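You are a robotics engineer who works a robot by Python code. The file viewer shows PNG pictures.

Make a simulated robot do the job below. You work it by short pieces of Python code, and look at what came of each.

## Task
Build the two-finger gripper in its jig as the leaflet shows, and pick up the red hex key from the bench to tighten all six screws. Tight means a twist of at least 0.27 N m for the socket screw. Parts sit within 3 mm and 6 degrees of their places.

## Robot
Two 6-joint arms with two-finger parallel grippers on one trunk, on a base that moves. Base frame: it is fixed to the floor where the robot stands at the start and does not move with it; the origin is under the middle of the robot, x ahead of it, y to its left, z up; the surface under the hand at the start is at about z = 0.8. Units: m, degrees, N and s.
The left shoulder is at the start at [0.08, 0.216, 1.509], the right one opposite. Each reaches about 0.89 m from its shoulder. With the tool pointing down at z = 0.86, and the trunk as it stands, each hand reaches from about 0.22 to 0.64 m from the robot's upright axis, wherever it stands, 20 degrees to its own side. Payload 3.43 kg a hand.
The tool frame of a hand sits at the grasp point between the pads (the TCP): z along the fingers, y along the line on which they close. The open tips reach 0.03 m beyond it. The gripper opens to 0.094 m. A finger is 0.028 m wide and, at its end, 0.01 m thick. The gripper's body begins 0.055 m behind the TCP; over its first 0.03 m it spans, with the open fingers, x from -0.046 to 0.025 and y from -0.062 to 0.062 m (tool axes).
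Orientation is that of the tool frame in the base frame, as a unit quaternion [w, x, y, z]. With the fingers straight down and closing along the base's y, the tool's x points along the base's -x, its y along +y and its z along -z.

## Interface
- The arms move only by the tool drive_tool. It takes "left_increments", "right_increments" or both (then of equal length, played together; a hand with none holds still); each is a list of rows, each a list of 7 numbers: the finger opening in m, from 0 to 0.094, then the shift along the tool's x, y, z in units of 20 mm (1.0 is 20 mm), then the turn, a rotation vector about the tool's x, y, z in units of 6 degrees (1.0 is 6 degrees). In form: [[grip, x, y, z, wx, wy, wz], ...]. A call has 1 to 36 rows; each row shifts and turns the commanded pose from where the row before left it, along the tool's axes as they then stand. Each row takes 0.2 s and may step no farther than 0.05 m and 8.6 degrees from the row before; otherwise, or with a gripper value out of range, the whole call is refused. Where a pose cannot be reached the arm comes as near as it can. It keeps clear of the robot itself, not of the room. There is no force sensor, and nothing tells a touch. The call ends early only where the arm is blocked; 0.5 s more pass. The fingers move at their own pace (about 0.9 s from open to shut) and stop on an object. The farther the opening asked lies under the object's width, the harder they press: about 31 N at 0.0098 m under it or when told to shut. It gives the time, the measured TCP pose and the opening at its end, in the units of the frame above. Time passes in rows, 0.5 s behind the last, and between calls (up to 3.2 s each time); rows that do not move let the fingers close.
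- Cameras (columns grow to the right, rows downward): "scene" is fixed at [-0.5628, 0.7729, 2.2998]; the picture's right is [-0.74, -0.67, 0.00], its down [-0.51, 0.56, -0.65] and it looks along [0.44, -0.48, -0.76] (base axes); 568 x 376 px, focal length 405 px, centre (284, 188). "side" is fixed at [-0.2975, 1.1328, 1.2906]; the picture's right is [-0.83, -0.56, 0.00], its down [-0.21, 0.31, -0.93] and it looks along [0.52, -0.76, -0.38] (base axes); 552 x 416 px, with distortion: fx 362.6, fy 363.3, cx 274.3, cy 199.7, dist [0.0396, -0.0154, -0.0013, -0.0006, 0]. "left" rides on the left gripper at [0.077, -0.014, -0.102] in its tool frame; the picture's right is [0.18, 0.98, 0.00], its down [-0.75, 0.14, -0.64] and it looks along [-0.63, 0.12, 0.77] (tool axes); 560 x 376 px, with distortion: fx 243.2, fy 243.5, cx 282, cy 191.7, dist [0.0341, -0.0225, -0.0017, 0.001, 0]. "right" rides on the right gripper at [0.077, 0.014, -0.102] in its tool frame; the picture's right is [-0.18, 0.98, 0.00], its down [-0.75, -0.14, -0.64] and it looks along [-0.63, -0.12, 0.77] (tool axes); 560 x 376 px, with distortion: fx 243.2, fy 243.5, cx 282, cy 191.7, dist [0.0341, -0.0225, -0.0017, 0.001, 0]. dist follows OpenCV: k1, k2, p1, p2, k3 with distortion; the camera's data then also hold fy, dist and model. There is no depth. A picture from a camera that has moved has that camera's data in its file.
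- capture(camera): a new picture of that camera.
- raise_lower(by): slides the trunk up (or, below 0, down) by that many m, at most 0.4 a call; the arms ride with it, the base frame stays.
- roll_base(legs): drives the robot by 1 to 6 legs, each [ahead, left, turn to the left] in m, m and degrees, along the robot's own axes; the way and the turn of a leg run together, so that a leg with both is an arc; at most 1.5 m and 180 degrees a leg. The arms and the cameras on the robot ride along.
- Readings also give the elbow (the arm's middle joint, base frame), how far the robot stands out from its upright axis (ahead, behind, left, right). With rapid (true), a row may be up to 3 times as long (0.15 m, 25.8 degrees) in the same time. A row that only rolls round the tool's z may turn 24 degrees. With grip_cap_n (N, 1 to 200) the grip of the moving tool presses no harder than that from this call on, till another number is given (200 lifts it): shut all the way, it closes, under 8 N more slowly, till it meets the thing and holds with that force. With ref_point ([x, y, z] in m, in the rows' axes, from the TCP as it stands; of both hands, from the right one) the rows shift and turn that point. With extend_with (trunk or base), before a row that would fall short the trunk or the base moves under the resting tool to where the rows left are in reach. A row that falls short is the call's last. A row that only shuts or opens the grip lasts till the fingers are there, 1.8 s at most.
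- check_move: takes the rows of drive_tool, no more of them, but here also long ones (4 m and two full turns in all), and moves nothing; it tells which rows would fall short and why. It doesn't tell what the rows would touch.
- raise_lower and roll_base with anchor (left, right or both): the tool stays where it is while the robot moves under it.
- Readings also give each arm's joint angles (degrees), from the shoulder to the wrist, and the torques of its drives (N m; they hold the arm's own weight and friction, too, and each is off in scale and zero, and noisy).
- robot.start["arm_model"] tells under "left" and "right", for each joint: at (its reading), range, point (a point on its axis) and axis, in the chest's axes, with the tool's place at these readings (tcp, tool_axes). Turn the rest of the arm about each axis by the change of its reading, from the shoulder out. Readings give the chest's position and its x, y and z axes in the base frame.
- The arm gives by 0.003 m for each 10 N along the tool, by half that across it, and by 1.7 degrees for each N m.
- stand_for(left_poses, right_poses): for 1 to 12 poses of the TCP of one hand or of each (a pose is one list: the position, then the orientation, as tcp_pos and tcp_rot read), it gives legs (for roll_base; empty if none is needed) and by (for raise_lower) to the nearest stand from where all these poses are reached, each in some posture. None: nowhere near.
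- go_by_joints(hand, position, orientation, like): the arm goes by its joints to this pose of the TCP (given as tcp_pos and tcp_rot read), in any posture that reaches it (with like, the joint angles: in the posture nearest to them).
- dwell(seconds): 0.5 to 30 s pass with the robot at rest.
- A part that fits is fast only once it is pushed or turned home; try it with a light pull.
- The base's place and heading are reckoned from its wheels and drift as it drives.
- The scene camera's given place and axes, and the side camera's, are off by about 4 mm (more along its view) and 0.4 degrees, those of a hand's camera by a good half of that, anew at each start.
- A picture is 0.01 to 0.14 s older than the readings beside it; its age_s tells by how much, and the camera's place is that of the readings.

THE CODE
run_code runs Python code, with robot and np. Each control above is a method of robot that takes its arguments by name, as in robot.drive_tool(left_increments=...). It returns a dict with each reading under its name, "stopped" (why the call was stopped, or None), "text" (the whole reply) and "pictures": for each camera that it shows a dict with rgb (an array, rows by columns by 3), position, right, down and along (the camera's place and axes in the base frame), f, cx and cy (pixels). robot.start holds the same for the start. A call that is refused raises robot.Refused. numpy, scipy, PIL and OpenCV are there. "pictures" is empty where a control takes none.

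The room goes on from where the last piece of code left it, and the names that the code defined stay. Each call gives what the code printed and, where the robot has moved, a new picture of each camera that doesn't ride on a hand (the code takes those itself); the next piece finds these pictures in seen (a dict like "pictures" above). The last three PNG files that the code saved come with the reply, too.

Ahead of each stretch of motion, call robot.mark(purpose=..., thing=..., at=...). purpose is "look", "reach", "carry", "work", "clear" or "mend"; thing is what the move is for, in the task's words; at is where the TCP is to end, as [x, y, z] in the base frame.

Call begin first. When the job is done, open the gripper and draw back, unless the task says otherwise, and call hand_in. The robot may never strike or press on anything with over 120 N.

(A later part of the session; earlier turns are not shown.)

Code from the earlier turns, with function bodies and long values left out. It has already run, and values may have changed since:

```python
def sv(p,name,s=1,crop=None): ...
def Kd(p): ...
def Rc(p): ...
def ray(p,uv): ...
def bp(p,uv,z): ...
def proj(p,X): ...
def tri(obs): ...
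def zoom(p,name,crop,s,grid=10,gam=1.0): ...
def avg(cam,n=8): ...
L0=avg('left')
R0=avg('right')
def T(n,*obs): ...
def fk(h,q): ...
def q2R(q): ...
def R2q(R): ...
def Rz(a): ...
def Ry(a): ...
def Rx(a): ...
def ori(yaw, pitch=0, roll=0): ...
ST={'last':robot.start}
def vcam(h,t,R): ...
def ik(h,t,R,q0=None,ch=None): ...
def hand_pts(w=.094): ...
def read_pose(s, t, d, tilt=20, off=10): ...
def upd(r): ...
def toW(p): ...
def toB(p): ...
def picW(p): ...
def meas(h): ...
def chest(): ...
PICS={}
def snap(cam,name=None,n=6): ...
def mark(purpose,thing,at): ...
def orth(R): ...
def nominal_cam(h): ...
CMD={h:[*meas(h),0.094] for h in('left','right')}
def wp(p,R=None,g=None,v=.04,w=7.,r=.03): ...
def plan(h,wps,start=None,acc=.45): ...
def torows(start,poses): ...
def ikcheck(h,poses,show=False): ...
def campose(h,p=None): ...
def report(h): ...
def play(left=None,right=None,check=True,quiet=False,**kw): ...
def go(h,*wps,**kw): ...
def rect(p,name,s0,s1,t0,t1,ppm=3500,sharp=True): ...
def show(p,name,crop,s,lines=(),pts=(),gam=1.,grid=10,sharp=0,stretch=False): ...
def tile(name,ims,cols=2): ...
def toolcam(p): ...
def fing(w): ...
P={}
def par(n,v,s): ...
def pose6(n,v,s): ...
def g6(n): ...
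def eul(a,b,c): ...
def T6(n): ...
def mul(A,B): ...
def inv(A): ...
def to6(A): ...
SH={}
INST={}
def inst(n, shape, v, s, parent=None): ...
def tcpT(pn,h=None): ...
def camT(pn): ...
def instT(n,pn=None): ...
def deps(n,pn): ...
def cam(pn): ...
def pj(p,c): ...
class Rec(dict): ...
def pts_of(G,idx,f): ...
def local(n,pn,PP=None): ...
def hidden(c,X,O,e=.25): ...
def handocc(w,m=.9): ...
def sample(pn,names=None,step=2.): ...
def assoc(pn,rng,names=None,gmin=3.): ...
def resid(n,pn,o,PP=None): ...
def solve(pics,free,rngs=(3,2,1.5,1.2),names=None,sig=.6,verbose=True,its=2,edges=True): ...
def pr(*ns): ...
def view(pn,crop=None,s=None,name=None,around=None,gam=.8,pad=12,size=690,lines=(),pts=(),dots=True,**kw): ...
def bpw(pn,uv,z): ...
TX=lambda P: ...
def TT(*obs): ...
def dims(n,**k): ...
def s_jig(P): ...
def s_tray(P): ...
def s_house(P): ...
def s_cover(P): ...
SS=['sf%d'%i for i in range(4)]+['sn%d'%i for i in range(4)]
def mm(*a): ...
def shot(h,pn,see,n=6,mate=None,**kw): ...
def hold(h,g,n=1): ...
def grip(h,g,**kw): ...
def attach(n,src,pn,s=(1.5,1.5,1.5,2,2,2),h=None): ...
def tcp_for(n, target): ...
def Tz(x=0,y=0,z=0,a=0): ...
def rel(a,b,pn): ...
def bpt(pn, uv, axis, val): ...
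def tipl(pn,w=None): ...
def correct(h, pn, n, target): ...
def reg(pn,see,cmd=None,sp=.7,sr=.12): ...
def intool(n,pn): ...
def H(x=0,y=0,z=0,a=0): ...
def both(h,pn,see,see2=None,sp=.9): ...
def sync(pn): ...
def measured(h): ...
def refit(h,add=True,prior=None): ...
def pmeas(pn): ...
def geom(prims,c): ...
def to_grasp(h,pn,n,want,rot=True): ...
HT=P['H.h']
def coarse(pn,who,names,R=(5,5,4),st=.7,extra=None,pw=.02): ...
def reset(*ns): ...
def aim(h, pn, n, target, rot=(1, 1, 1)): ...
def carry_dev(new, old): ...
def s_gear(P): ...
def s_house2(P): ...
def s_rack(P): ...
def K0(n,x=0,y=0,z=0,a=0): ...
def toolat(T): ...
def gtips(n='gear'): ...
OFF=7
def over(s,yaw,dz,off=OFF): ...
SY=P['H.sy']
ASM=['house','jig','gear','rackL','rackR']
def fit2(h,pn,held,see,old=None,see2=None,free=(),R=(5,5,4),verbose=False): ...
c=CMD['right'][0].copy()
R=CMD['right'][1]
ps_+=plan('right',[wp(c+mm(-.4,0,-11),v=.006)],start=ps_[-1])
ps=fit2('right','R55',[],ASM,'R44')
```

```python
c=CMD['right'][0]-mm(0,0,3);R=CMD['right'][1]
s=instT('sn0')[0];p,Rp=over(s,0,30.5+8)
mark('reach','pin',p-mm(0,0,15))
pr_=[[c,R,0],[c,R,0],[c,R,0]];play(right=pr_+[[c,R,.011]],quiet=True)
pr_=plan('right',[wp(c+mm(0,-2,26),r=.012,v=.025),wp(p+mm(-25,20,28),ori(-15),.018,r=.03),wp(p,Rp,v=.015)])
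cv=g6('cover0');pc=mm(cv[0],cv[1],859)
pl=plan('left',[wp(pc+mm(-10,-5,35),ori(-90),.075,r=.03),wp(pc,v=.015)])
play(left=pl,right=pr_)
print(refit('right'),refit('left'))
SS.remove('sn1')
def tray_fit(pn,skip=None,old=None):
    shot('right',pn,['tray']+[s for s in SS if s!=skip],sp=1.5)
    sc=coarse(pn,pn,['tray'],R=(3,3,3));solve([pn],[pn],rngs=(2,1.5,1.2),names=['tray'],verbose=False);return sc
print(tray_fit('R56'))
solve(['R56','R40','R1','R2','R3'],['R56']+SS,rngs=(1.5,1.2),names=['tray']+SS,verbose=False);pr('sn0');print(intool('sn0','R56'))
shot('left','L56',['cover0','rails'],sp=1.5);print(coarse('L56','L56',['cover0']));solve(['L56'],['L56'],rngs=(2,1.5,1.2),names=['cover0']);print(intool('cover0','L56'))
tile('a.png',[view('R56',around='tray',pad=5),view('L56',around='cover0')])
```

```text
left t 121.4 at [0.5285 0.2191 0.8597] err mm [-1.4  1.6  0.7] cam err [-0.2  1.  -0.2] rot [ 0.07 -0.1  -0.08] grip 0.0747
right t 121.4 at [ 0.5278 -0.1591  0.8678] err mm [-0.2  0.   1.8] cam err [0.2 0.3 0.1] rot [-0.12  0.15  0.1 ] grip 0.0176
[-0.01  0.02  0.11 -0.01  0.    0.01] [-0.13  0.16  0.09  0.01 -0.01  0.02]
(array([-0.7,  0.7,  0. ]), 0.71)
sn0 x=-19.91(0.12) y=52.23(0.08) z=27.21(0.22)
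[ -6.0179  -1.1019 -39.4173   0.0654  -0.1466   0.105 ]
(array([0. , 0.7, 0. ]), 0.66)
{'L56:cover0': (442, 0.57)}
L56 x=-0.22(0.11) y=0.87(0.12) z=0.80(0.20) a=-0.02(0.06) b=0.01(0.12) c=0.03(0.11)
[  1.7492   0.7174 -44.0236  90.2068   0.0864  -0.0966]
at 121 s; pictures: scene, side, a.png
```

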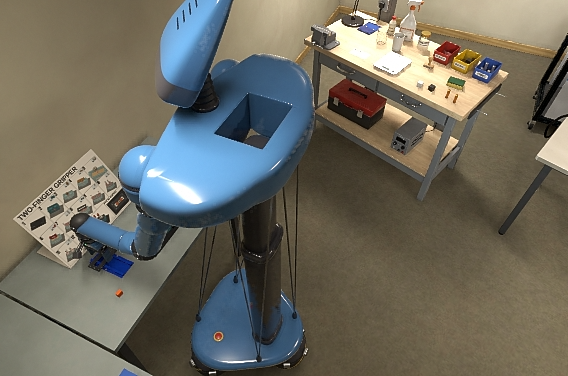

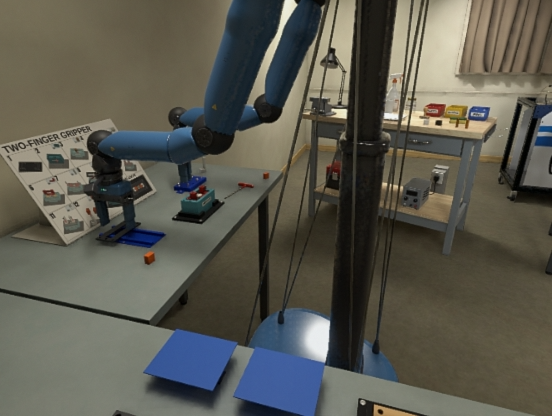

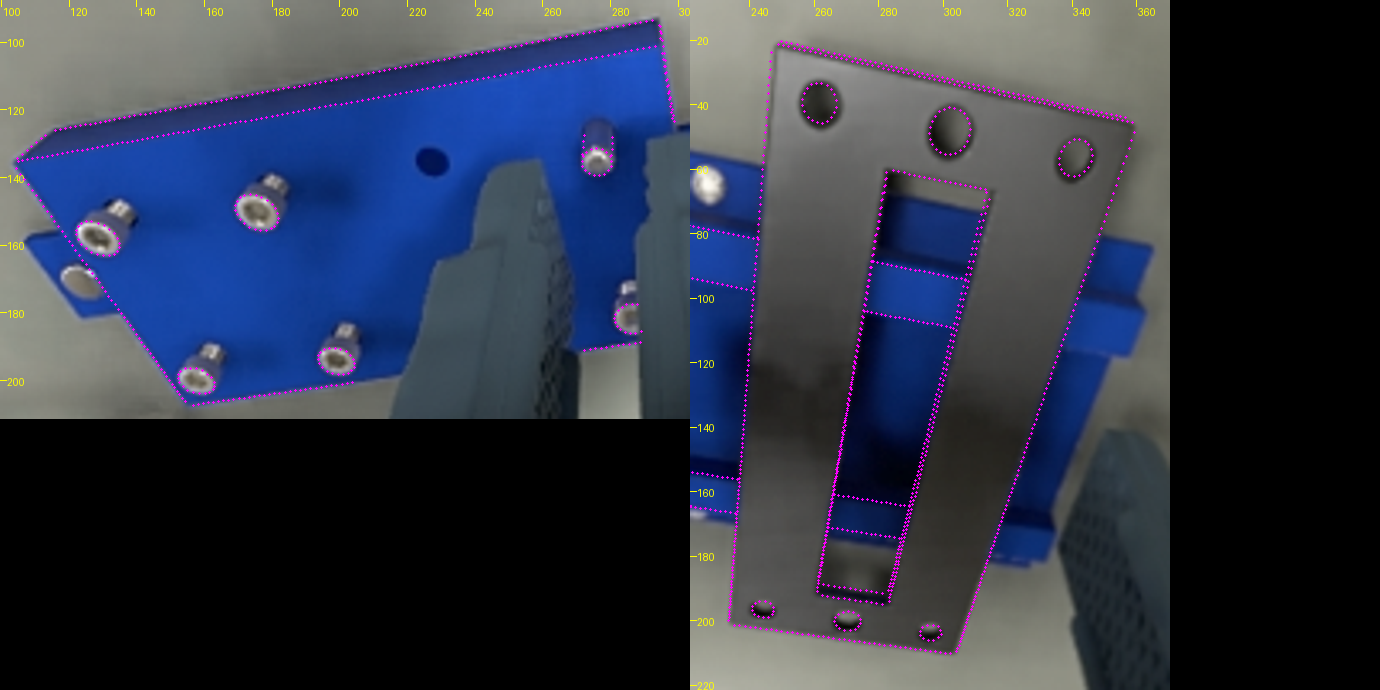

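```python
p,R=to_grasp('right','R56','sn0',Tz(-OFF,0,-23))
go('right',wp(p,R,v=.01),quiet=True)
grip('right',0)
SS.remove('sn0');print(tray_fit('R57'));x=intool('sn0','R57');print(x)
assert .003<ST['last']['right_gripper_width']<.007
inst('pinH','pin',[x[0],-.1,x[2],0,0,0],[.4,.3,.5,0,1.5,.5],'right')
p,R=tcp_for('pinH',H(0,SY,HT+26,90));c=CMD['right'][0]
mark('carry','pin',p)
go('right',wp(c+mm(0,0,18),r=0,v=.012),wp(c+mm(-8,10,68),r=.03),wp(p+mm(25,-8,14),R,r=.02),wp(p,v=.012))
print(refit('right'))
ASM=['house','jig','gear','rackL','rackR','pinR']
def fit1(h,pn,held,see,old=None,free=(),R=(4,4,4),show=()):
    shot(h,pn,held+see,sp=1.5)
    if old:
        for k in 'xyz':P[pn+'.'+k]=.7*P[old+'.'+k]
    fix=[s for s in see if s in('house','jig','cover')]
    a=coarse(pn,pn,fix,R=R if not old else (3,3,4))
    solve([pn],[pn,'house'],rngs=(2,),names=fix,verbose=False)
    solve([pn],[pn,'house']+held+list(free),rngs=(2,1.5,1.2),verbose=False)
    print('house',g6('house')[[0,1,3]].round(2),'score',a[1],'hand-cmd',(tcpT(pn)[0]-PICS[pn]['cmd'][0]*1e3).round(2))
    for n in held:print(n,'in house',rel(n,'house',pn).round(2),'in hand',g6(n).round(2))
    for n in show:PICS[pn]['see'].append(n);print(n,'in house',rel(n,'house',pn).round(2))
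fit1('right','R58',[],ASM,show=['pinH'])
p,R=aim('right','R58','pinH',H(0,SY,HT+23,90),rot=(.5,.5,0))
go('right',wp(p,R,v=.002),quiet=True)
fit1('right','R59',[],ASM,'R58',show=['pinH'])
tile('a.png',[view(n,(255,105,300,160),stretch=True) for n in('R58','R59')])
```

```text
right t 123.1 at [ 0.5281 -0.1596  0.8507] err mm [-0.8  0.7  1. ] cam err [-0.4  0.7  0.4] rot [-0.06 -0.1   0.04] grip 0.0042
(array([-0.7,  1.4,  0. ]), 0.7)
[ -6.7975  -0.703  -22.6109   0.0824   0.2538  -0.0999]
right t 127.5 at [0.3904 0.0625 0.909 ] err mm [-1.   0.1  1.4] cam err [-2.7  0.9  1.3] rot [ 0.02 -0.09 -0.17] grip 0.0041
[-0.17  0.04  0.2   0.02 -0.    0.01]
house [ 0.52 -0.3   0.09] score 0.8 hand-cmd [-0.4  -0.46  1.4 ]
pinH in house [-0.42 52.75 79.5  89.68 -0.08 -0.14]
house [ 0.65 -0.32  0.12] score 0.8 hand-cmd [-0.45  0.3   1.57]
pinH in house [-0.13 54.15 75.03 89.66 -0.1  -0.05]
at 129 s; pictures: scene, side, a.png
```

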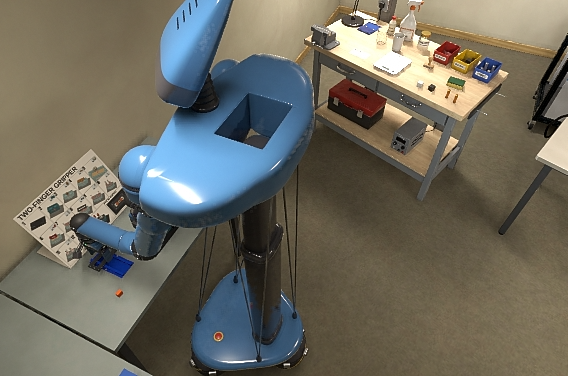

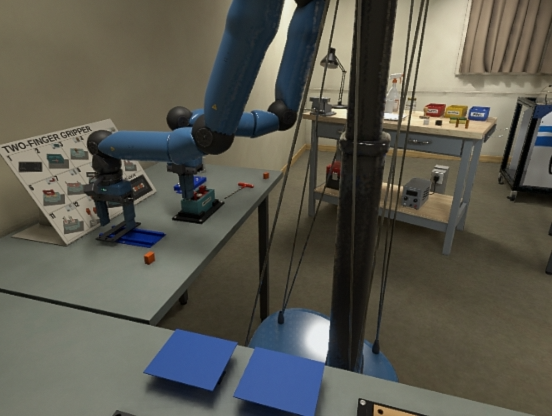

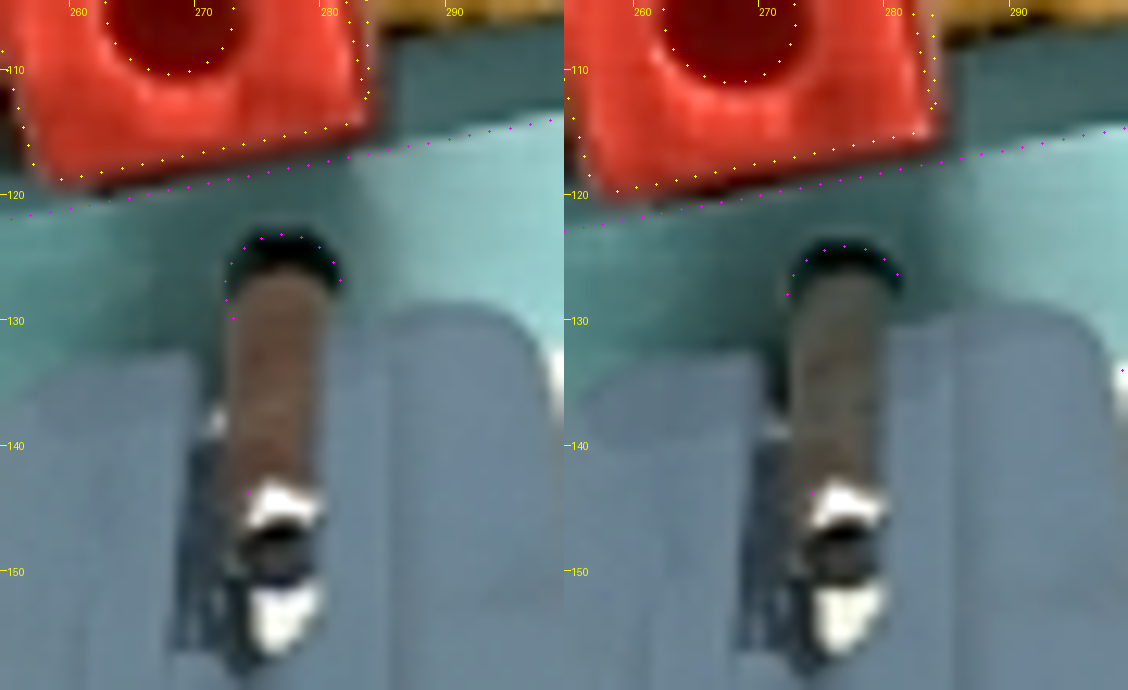

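```python
c=CMD['right'][0];R=CMD['right'][1]
mark('work','pin',c-mm(0,0,11))
seq=[(.1,-.5,-.3),(.1,-.65,-1),(.1,-.65,-2),(.1,-.6,-3),(.1,-.55,-4.2)]
play(right=[[c+mm(s),R,0] for s in seq])
fit1('right','R60',[],ASM,'R59',show=['pinH'])
view('R60',(255,105,300,160),stretch=True,name='a.png')
```

```text
right t 130.0 at [0.3914 0.0626 0.8995] err mm [-0.5 -0.   0.5] cam err [-1.3  1.5 -0.2] rot [ 0.03 -0.14 -0.17] grip 0.0041
house [ 0.6  -0.24  0.07] score 0.79 hand-cmd [-0.82  0.18  0.79]
pinH in house [-0.4  53.37 70.07 89.72 -0.03 -0.09]
at 130 s; pictures: scene, side, a.png
```

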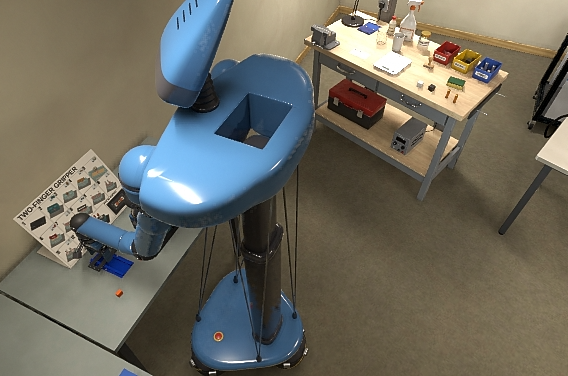

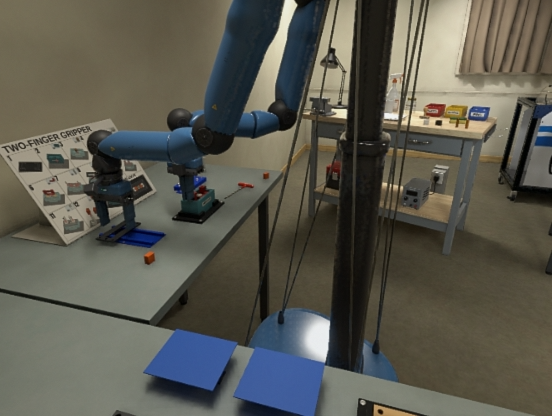

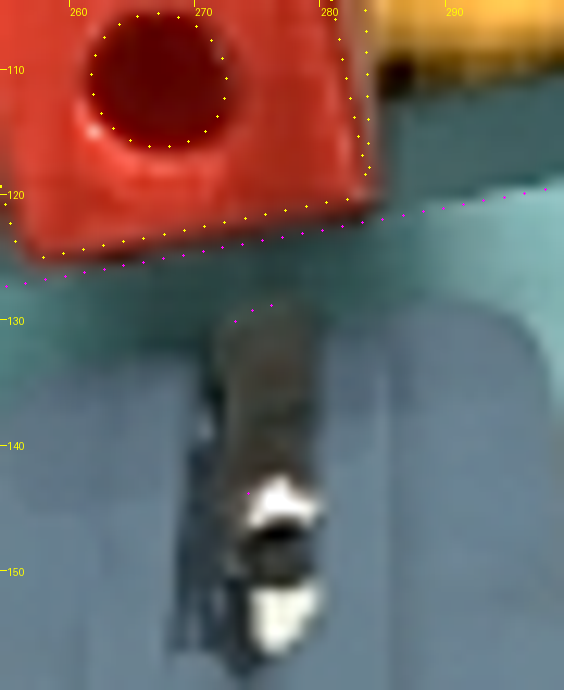

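```python
c=CMD['right'][0]+mm(.2,0,0);R=CMD['right'][1]
go('right',wp(c-mm(0,0,11),v=.004))
fit1('right','R61',[],ASM,'R60',show=['pinH'])
mark('clear','pin',mm(392,-128,925))
c=c-mm(0,0,6)
ps_=[[c,R,0],[c,R,.012],[c,R,.012],[c,R,.012]]
ps_+=plan('right',[wp(c+mm(0,0,32),r=.012,v=.02),wp(mm(392,-30,935),g=.08,r=.04),wp(mm(392,-128,925),ori(90,28))],start=ps_[-1])
play(right=ps_);print(refit('right'))
inst('pinL','pin',[0,SY,64.1,0,0,0],[.3,.3,1,0,0,0],'house');ASM.append('pinL')
fit1('right','R62',[],ASM,free=['pinL','pinR','rackL','rackR']);pr('pinL','pinR','rackL','rackR')
view('R62',around='house',name='a.png',size=1000)
```

```text
right t 131.1 at [0.3908 0.0627 0.8955] err mm [-1.2  0.2  7.5] cam err [-1.8  0.5  7. ] rot [ 0.02 -0.38  0.14] grip 0.0041
house [ 0.58 -0.25  0.24] score 0.79 hand-cmd [-0.65  0.32  6.88]
pinH in house [ 0.27 53.53 65.15 89.76 -0.03 -0.34]
right t 134.6 at [ 0.391  -0.1284  0.9256] err mm [-1.  -0.4  0.6] cam err [-1.3 -0.1  0.5] rot [0.17 0.06 0.13] grip 0.0797
[-0.1  -0.05  0.07  0.01  0.    0.01]
house [ 0.74 -0.14 -0.2 ] score 0.74 hand-cmd [ 0.72 -0.04  0.3 ]
pinL x=0.11(0.27) y=53.35(0.30) z=64.27(0.98)
pinR x=0.17(0.19) y=-53.35(0.30) z=64.45(0.39)
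rackL x=0.22(0.32) y=31.86(0.84) z=40.16(0.40) a=0.51(0.48) b=-0.11(0.46) c=0.17(0.41)
rackR x=-0.07(0.20) y=-31.84(0.81) z=40.78(0.41) a=179.58(0.55) b=0.02(0.44) c=-0.14(0.38)
at 135 s; pictures: scene, side, a.png
```

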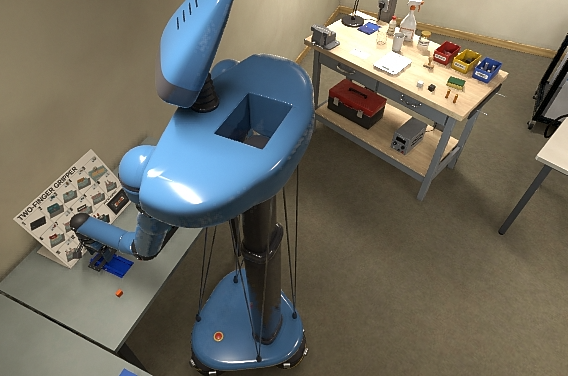

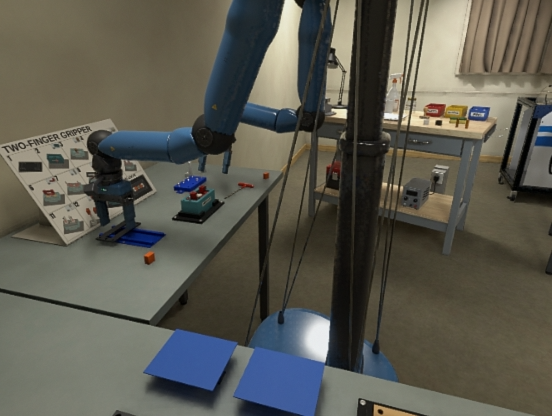

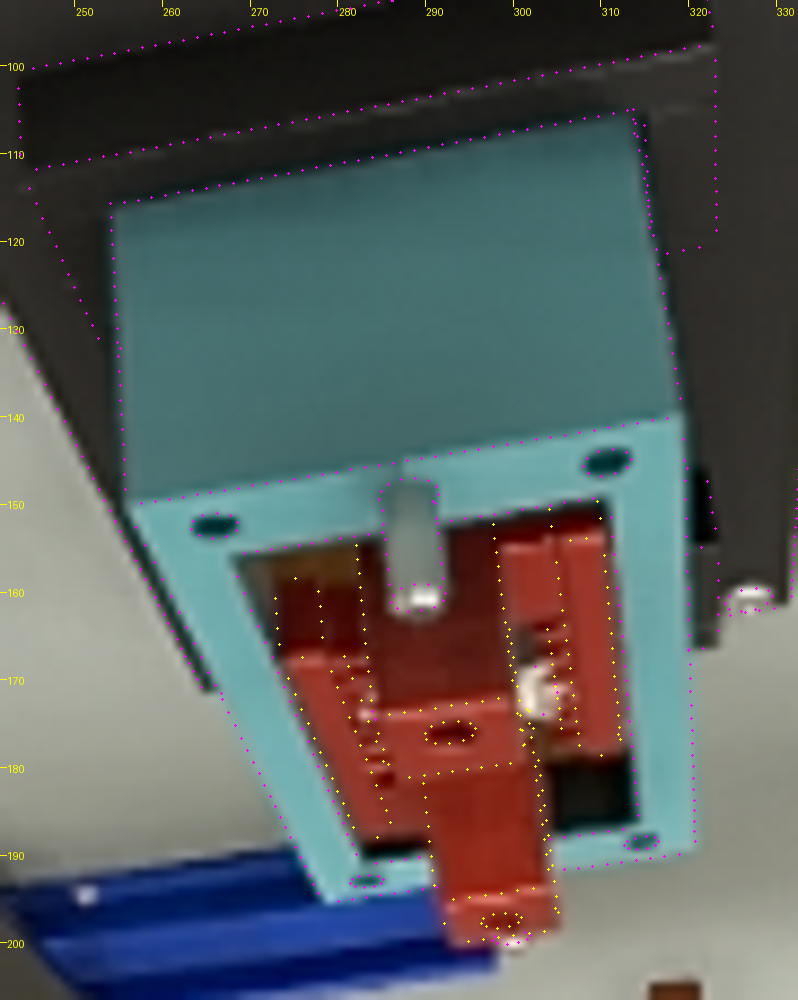

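```python
shot('left','L63',['cover0','rails'],sp=1.5);print(coarse('L63','L63',['cover0']))
par('C.r',2.9,.3);par('C.dr',3.4,.3)
solve(['L63','L13','L14','R2','R1','L2'],['L63','C'],rngs=(2,1.5,1.2),names=['cover0'],verbose=False);pr('C','L63');print(intool('cover0','L63'))
p,R=to_grasp('left','L63','cover0',Tz(0,0,-25.8,90))
mark('reach','cover',p)
go('left',wp(p,R,g=.068,v=.01),quiet=True)
grip('left',.049)
shot('left','L64',['coverH'])
inst('coverH','cover',[0,0,-25.8,90,0,0],[1.5,.4,1,.7,.7,.7],'left')
print(coarse('L64','coverH',['coverH'],R=(2,1,2)))
solve(['L64'],['coverH'],rngs=(2,1.5,1.2))
view('L64',around='coverH',name='a.png',size=900)
```

```text
(array([-0.7,  0.7,  0. ]), 0.67)
C hx=28.87(0.04) hy=59.68(0.06) t=4.15(0.07) sx=8.76(0.04) sy=46.35(0.06) r=2.90(0.04) dr=3.38(0.06)
L63 x=-0.76(0.11) y=0.75(0.12) z=0.64(0.20) a=0.05(0.06) b=0.00(0.12) c=0.01(0.11)
[  1.5084   0.936  -43.9365  90.1194   0.0906  -0.0716]
left t 136.7 at [0.5307 0.218  0.8419] err mm [-0.1  1.7  0.9] cam err [ 0.1  0.9 -0.5] rot [ 0.19 -0.06 -0.25] grip 0.0576
(array([0. , 0. , 0.7]), 0.66)
{'L64:coverH': (390, 0.52)}
coverH x=0.16(0.10) y=0.02(0.05) z=-25.80(0.21) a=89.83(0.06) b=-0.29(0.40) c=0.11(0.18)
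at 137 s; pictures: scene, side, a.png
```

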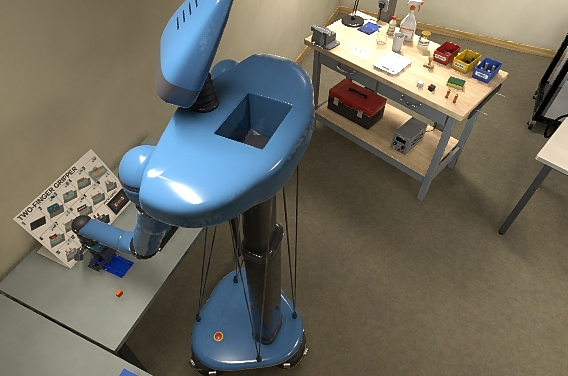

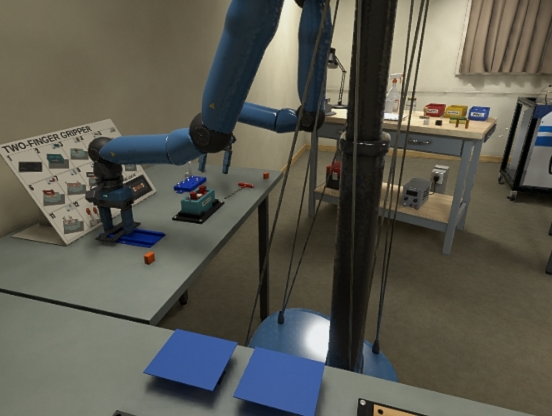

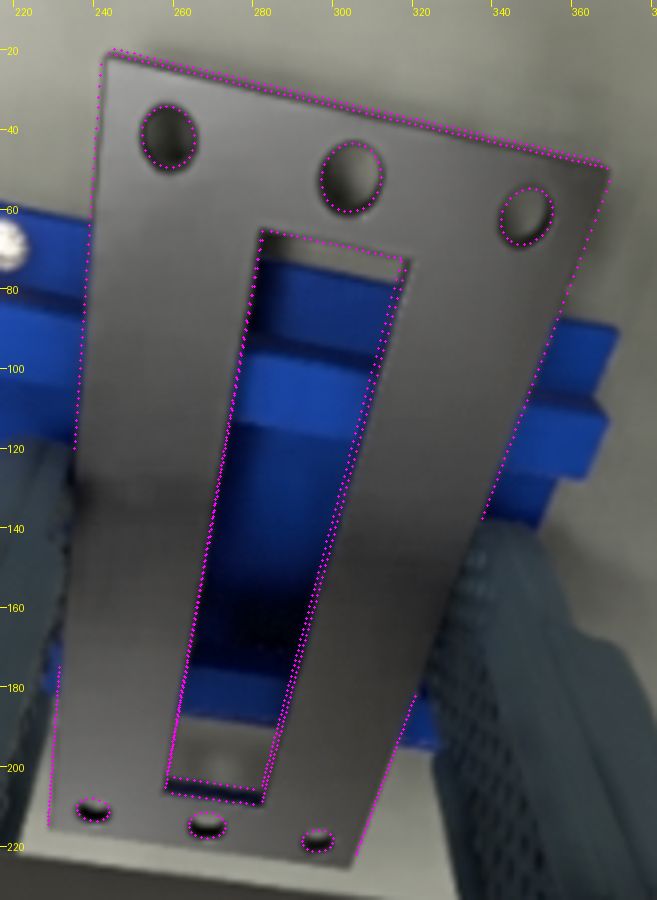

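```python
p,R=tcp_for('coverH',H(z=77.5));c=CMD['left'][0]
mark('carry','cover',p)
go('left',wp(c+mm(-2,-3,50),r=.03,v=.025),wp(mm(440,110,925),R,r=.05),wp(p+mm(0,0,9),R,r=.008),wp(p,v=.01))
print(refit('left'))
ps=fit2('left','L65',['coverH'],ASM)
tile('a.png',[view('L65',(200,0,400,230)),view('L65o',(240,120,340,225))])
```

```text
left t 139.3 at [0.3911 0.0057 0.9139] err mm [-0.9  2.8  3.5] cam err [-1.8  2.6  1.3] rot [-0.11 -0.06  0.01] grip 0.0576
[-0.14  0.16  0.21 -0.03 -0.01 -0.01]
house [ 0.6  -0.44 -0.09] scores 0.59 0.71 hand-cmd [-0.43  3.46  2.34]
coverH in house [-0.57  4.02 79.9  -0.1  -0.04 -0.17] in hand [  0.01  -0.14 -25.9   89.81  -0.32   0.07]
at 139 s; pictures: scene, side, a.png
```

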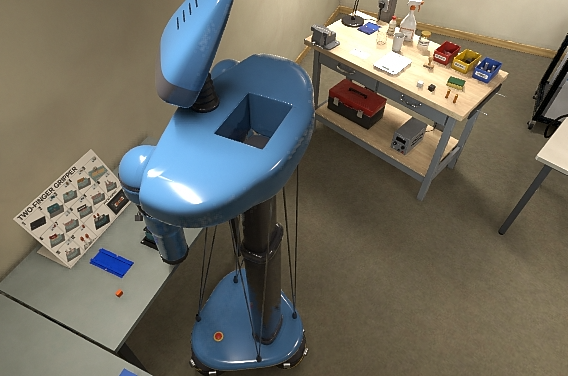

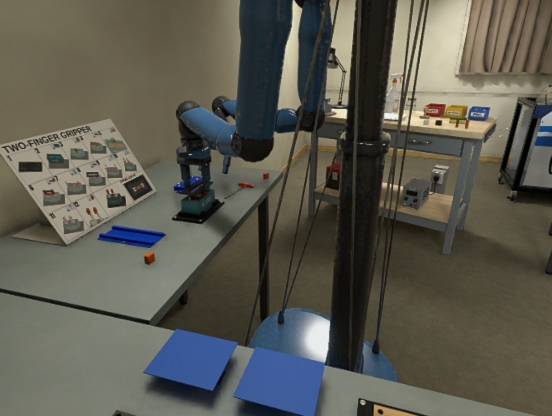

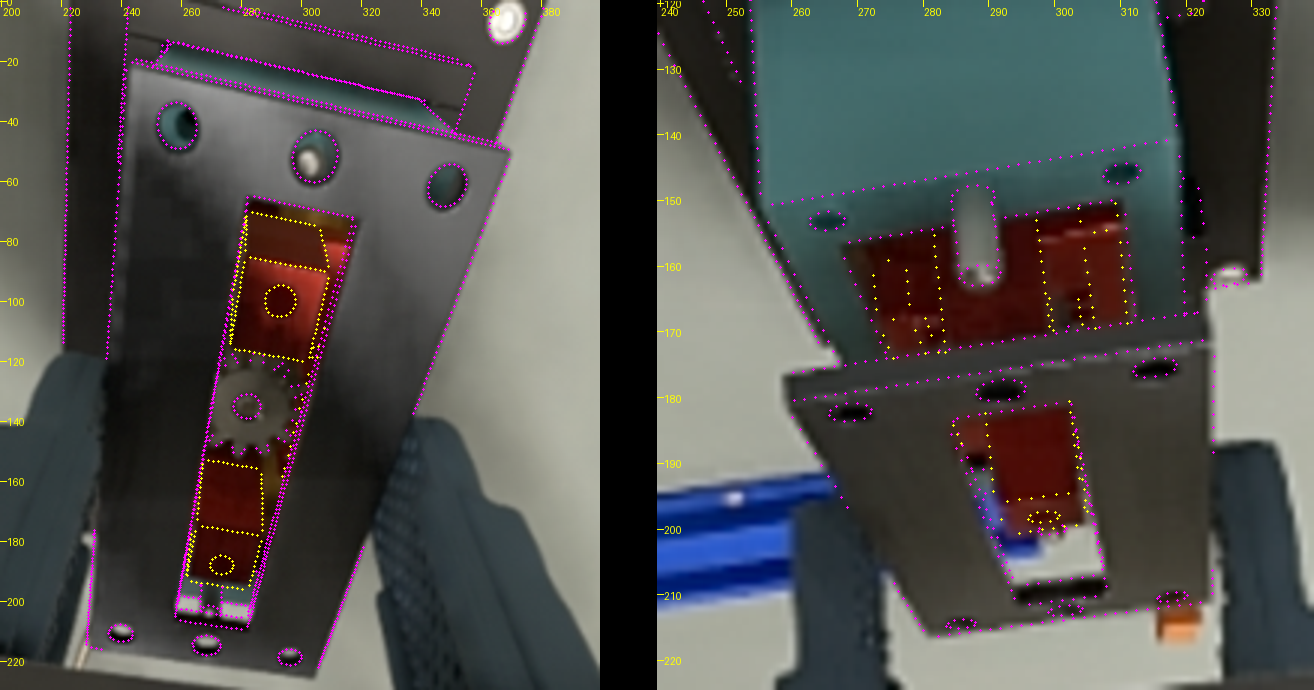

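```python
p,R=aim('left','L65','coverH',H(z=74.9),rot=(.6,.3,1))
go('left',wp(p,R,v=.003),quiet=True)
ps=fit2('left','L66',['coverH'],ASM,'L65',free=['rackL','rackR','pinL','pinR']);pr('rackL','rackR','pinL','pinR')
tile('a.png',[view('L66',(260,30,330,130)),view('L66',(245,140,305,225))])
```

```text
house [ 0.55 -0.5  -0.07] scores 0.6 0.71 hand-cmd [0.33 1.51 1.43]
coverH in house [ 1.01 -2.09 73.78 -0.27  0.13 -0.24] in hand [  0.15   0.04 -26.11  89.78  -0.07   0.04]
rackL x=0.17(0.19) y=31.63(0.18) z=40.19(0.30) a=0.39(0.32) b=-0.07(0.37) c=-0.35(0.26)
rackR x=0.15(0.19) y=-30.93(0.23) z=40.78(0.18) a=179.75(0.64) b=-0.17(0.38) c=0.02(0.42)
pinL x=0.02(0.27) y=53.35(0.30) z=64.11(0.97)
pinR x=0.09(0.14) y=-53.16(0.24) z=63.99(0.30)
at 140 s; pictures: scene, side, a.png
```

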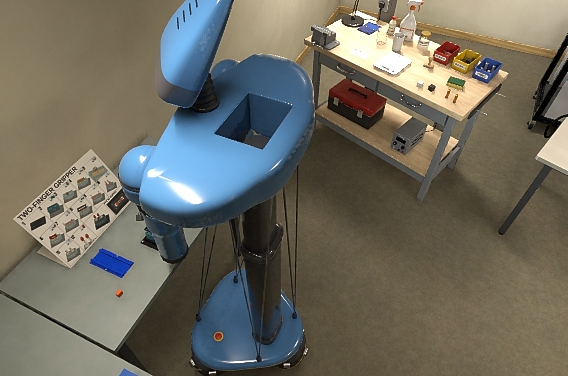

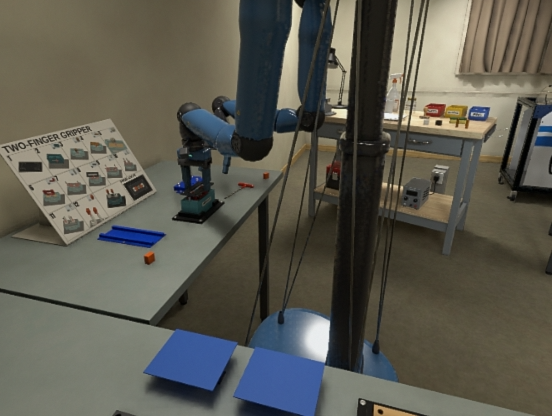

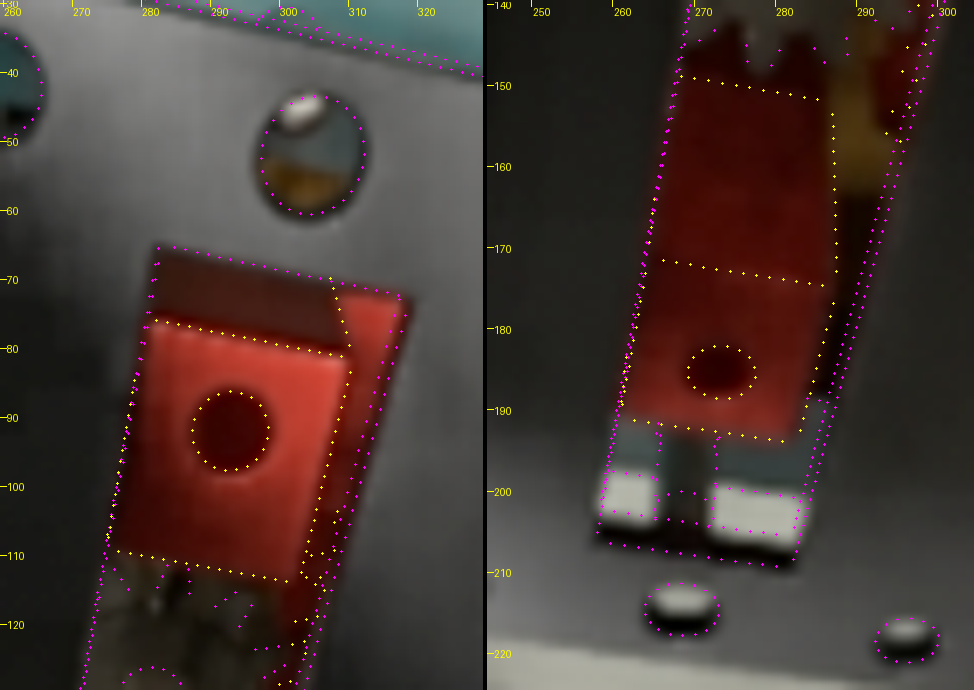

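```python
p,R=aim('left','L66','coverH',H(.1,0,74.5),rot=(.3,.3,.8));g=CMD['left'][2]
c=CMD['left'][0]
play(left=[[c+(p-c)*.3+mm(0,0,.6),R,g],[p+mm(0,0,.3),R,g],[p,R,g],[p,R,g]],quiet=True)
ps=fit2('left','L67',['coverH'],ASM,'L66')
```

```text
house [ 0.62 -0.52 -0.12] scores 0.55 0.71 hand-cmd [0.9  1.06 0.73]
coverH in house [ 0.44 -0.25 73.84  0.29  0.42  0.17] in hand [  0.11   0.02 -26.06  89.79  -0.06   0.07]
at 141 s; pictures: scene, side
```

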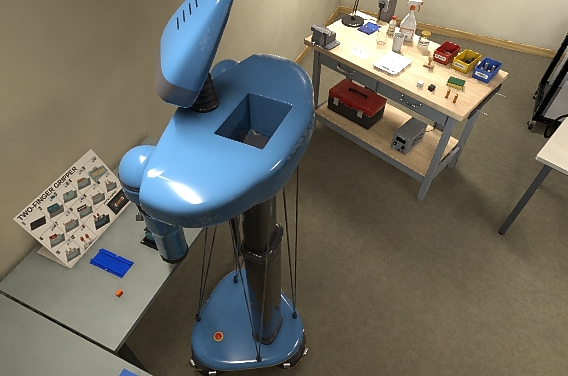

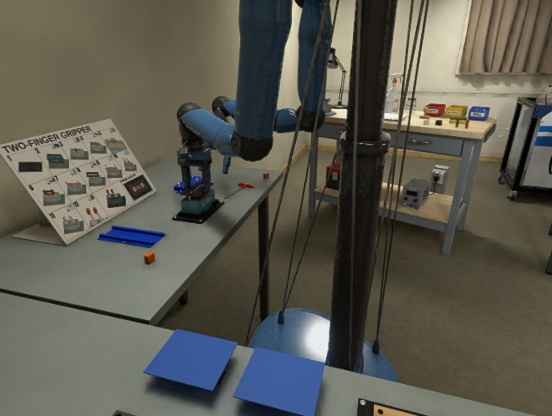

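```python
p,R=aim('left','L67','coverH',H(.1,0,69.4),rot=(.3,.3,.7))
ps_=plan('left',[wp(p,R,v=.002)]);play(left=ps_+[ps_[-1]],quiet=True)
ps=fit2('left','L68',['coverH'],ASM,'L67')
tile('a.png',[view('L68',(260,30,330,130)),view('L68o',(260,140,330,200))])
```

```text
house [ 0.57 -0.28 -0.07] scores 0.56 0.72 hand-cmd [1.08 2.03 1.21]
coverH in house [ 0.37  0.85 69.95  0.33  0.54  0.19] in hand [  0.03   0.08 -26.03  89.86   0.13   0.04]
at 142 s; pictures: scene, side, a.png
```

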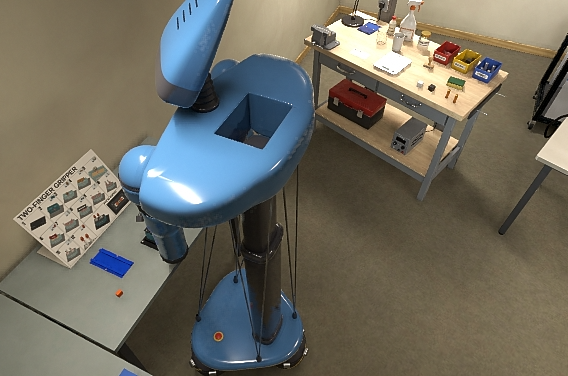

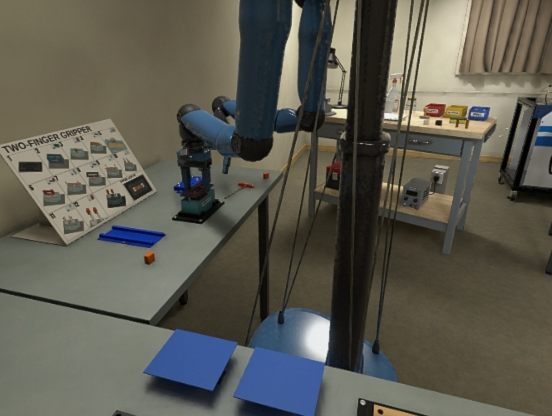

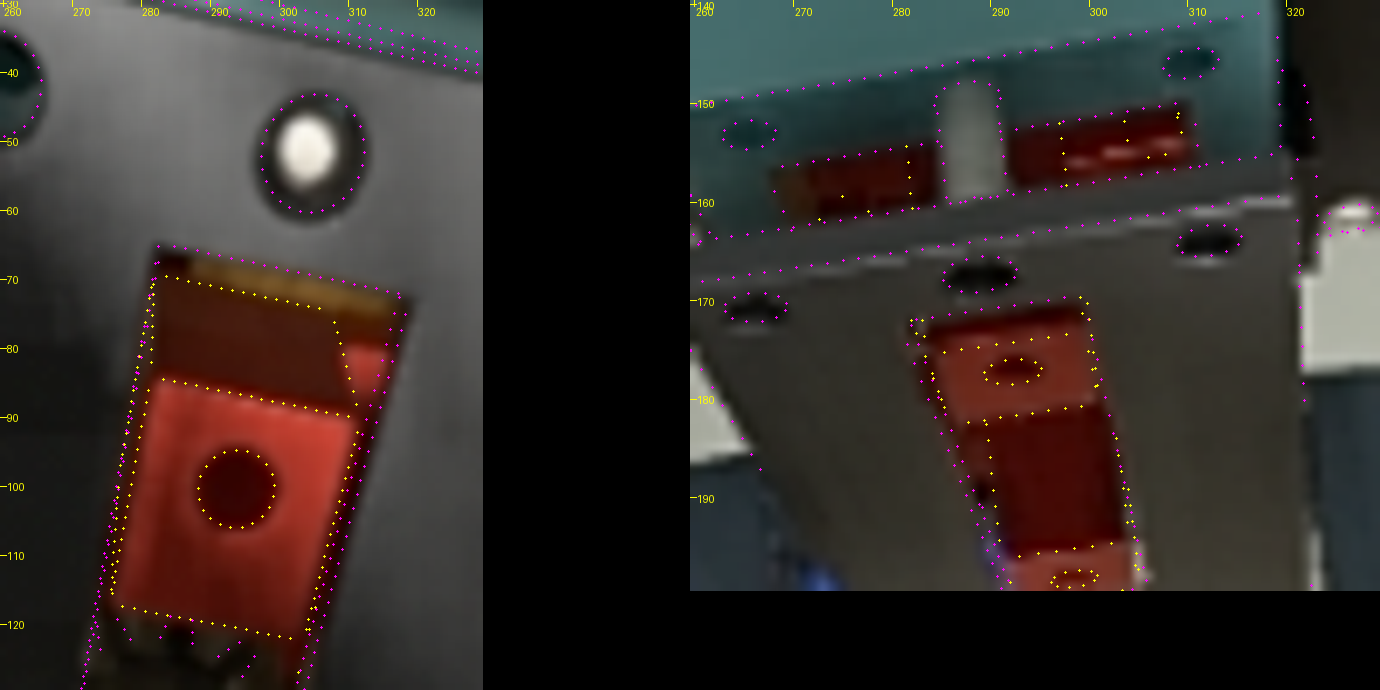

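```python
p,R=aim('left','L68','coverH',H(.1,.1,65),rot=(.3,.3,.7))
ps_=plan('left',[wp(p+mm(0,0,4.3),R,v=.001,r=0),wp(p,v=.0015)]);play(left=ps_,quiet=True)
print(ST['last']['left_joint torques'])
ps=fit2('left','L69',['coverH'],ASM,'L68')
tile('a.png',[view('L69',(260,30,330,130)),view('L69o',(260,140,330,200))])
```

```text
[-0.32, 9.6, 0.19, 7.85, 0.02, 0.12, 0.0]
house [ 0.6  -0.45 -0.11] scores 0.53 0.71 hand-cmd [1.18 1.75 0.43]
coverH in house [ 0.3   0.05 64.34 -0.18 -0.14 -0.02] in hand [ -0.13   0.   -25.87  89.88   0.06   0.09]
at 143 s; pictures: scene, side, a.png
```

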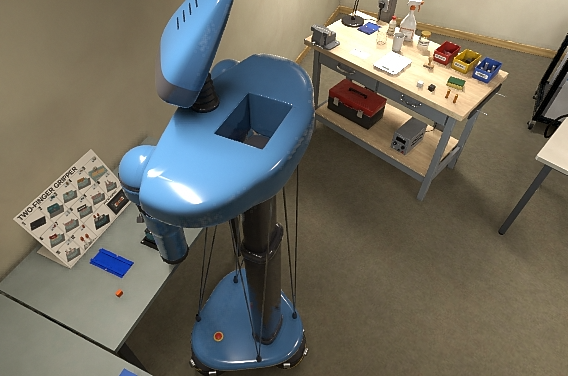

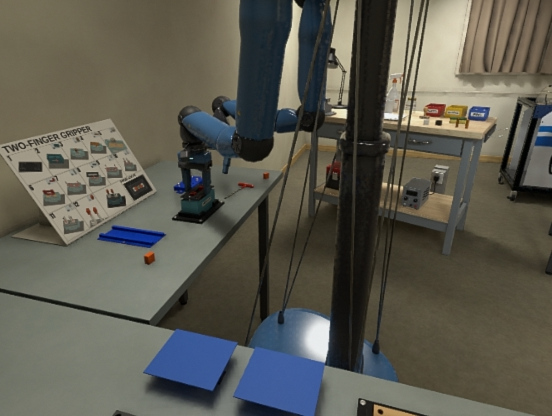

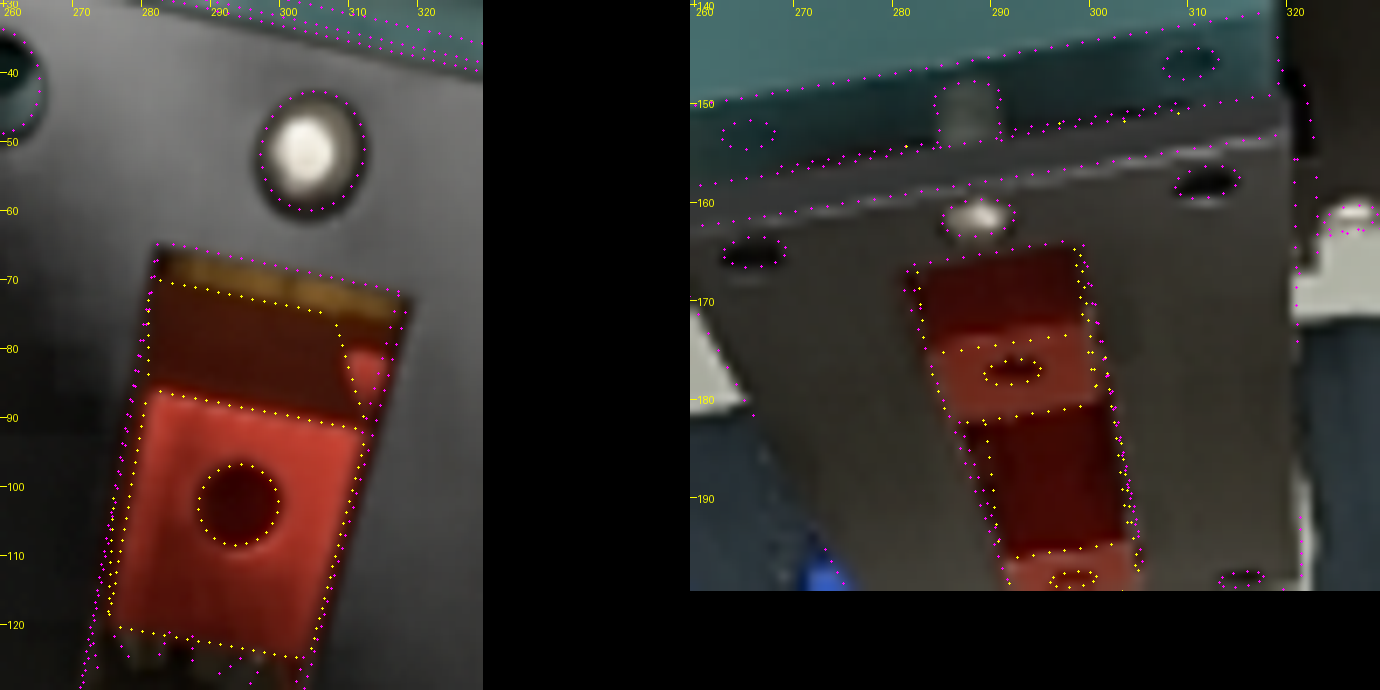

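```python
c=CMD['left'][0]+mm(-.2,0,-8.8);R=CMD['left'][1]
ps_=plan('left',[wp(c,v=.003)]);play(left=ps_+[ps_[-1]],quiet=True)
ps=fit2('left','L70',['coverH'],ASM,'L69')
assert rel('coverH','house','L70')[2]<57.5
mark('clear','cover',mm(392,150,930))
ps_=[[c,R,.08]]*3
ps_+=plan('left',[wp(c+mm(0,4,30),r=.02,v=.025),wp(mm(392,150,930),ori(-90,28))],start=ps_[-1])
play(left=ps_);print(refit('left'))
inst('cover','cover',[0,0,56.0,0,0,0],[.4,.4,.4,.4,.1,.1],'house')
def s_house3(P):
    g=lambda k:P['H.'+k];hx,hy,h=g('hx'),g('hy'),g('h')
    return [('box',-hx,hx,-hy,hy,0,h,'tv')]
SH['house3']=s_house3
def s_cover2(P):
    L=s_cover(P);return [q for i,q in enumerate(L) if i!=1]
SH['cover2']=s_cover2
inst('house_c','house3',[0]*6,[0]*6,'house')
INST['cover']['shape']='cover2';INST['house']['shape']='house3'
ASM=['house','jig','cover','gear','rackL','rackR','pinR','pinL']
ps=fit2('left','L71',[],ASM,free=['cover','rackL','rackR','pinL','pinR']);pr('cover','rackL','rackR','pinL','pinR')
tile('a.png',[view('L71',around='house',pad=20),view('L71o',around='house',pad=20)])
tile('b.png',[show(R0,None,(325,85,465,160),9,gam=.9),show(L0,None,(0,65,125,125),10,gam=.9)],1)
```

```text
house [ 0.7  -0.5  -0.36] scores 0.58 0.73 hand-cmd [0.93 1.92 1.63]
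coverH in house [-0.33  0.19 56.58  0.06  0.13 -0.45] in hand [ -0.06  -0.01 -26.06  89.81   0.18  -0.31]
left t 147.5 at [0.3939 0.1522 0.9312] err mm [1.9 2.2 1.2] cam err [ 1.4  0.8 -0.5] rot [-0.23 -0.13 -0.11] grip 0.0806
[ 0.13  0.15  0.05 -0.02 -0.   -0.01]
house [ 0.71 -0.46 -0.1 ] scores 0.7 0.72 hand-cmd [1.99 3.21 0.66]
cover x=-0.08(0.12) y=-0.05(0.23) z=56.12(0.13) a=-0.27(0.15) b=0.01(0.09) c=-0.01(0.08)
rackL x=0.15(0.27) y=31.43(0.53) z=40.36(0.23) a=-0.13(1.03) b=0.03(0.47) c=0.04(0.47)
rackR x=-0.24(0.27) y=-31.32(0.51) z=40.27(0.23) a=180.25(1.03) b=0.01(0.47) c=-0.04(0.46)
pinL x=0.12(0.20) y=53.34(0.30) z=64.51(0.39)
pinR x=0.04(0.18) y=-53.33(0.30) z=64.51(0.32)
at 148 s; pictures: scene, side, a.png, b.png
```

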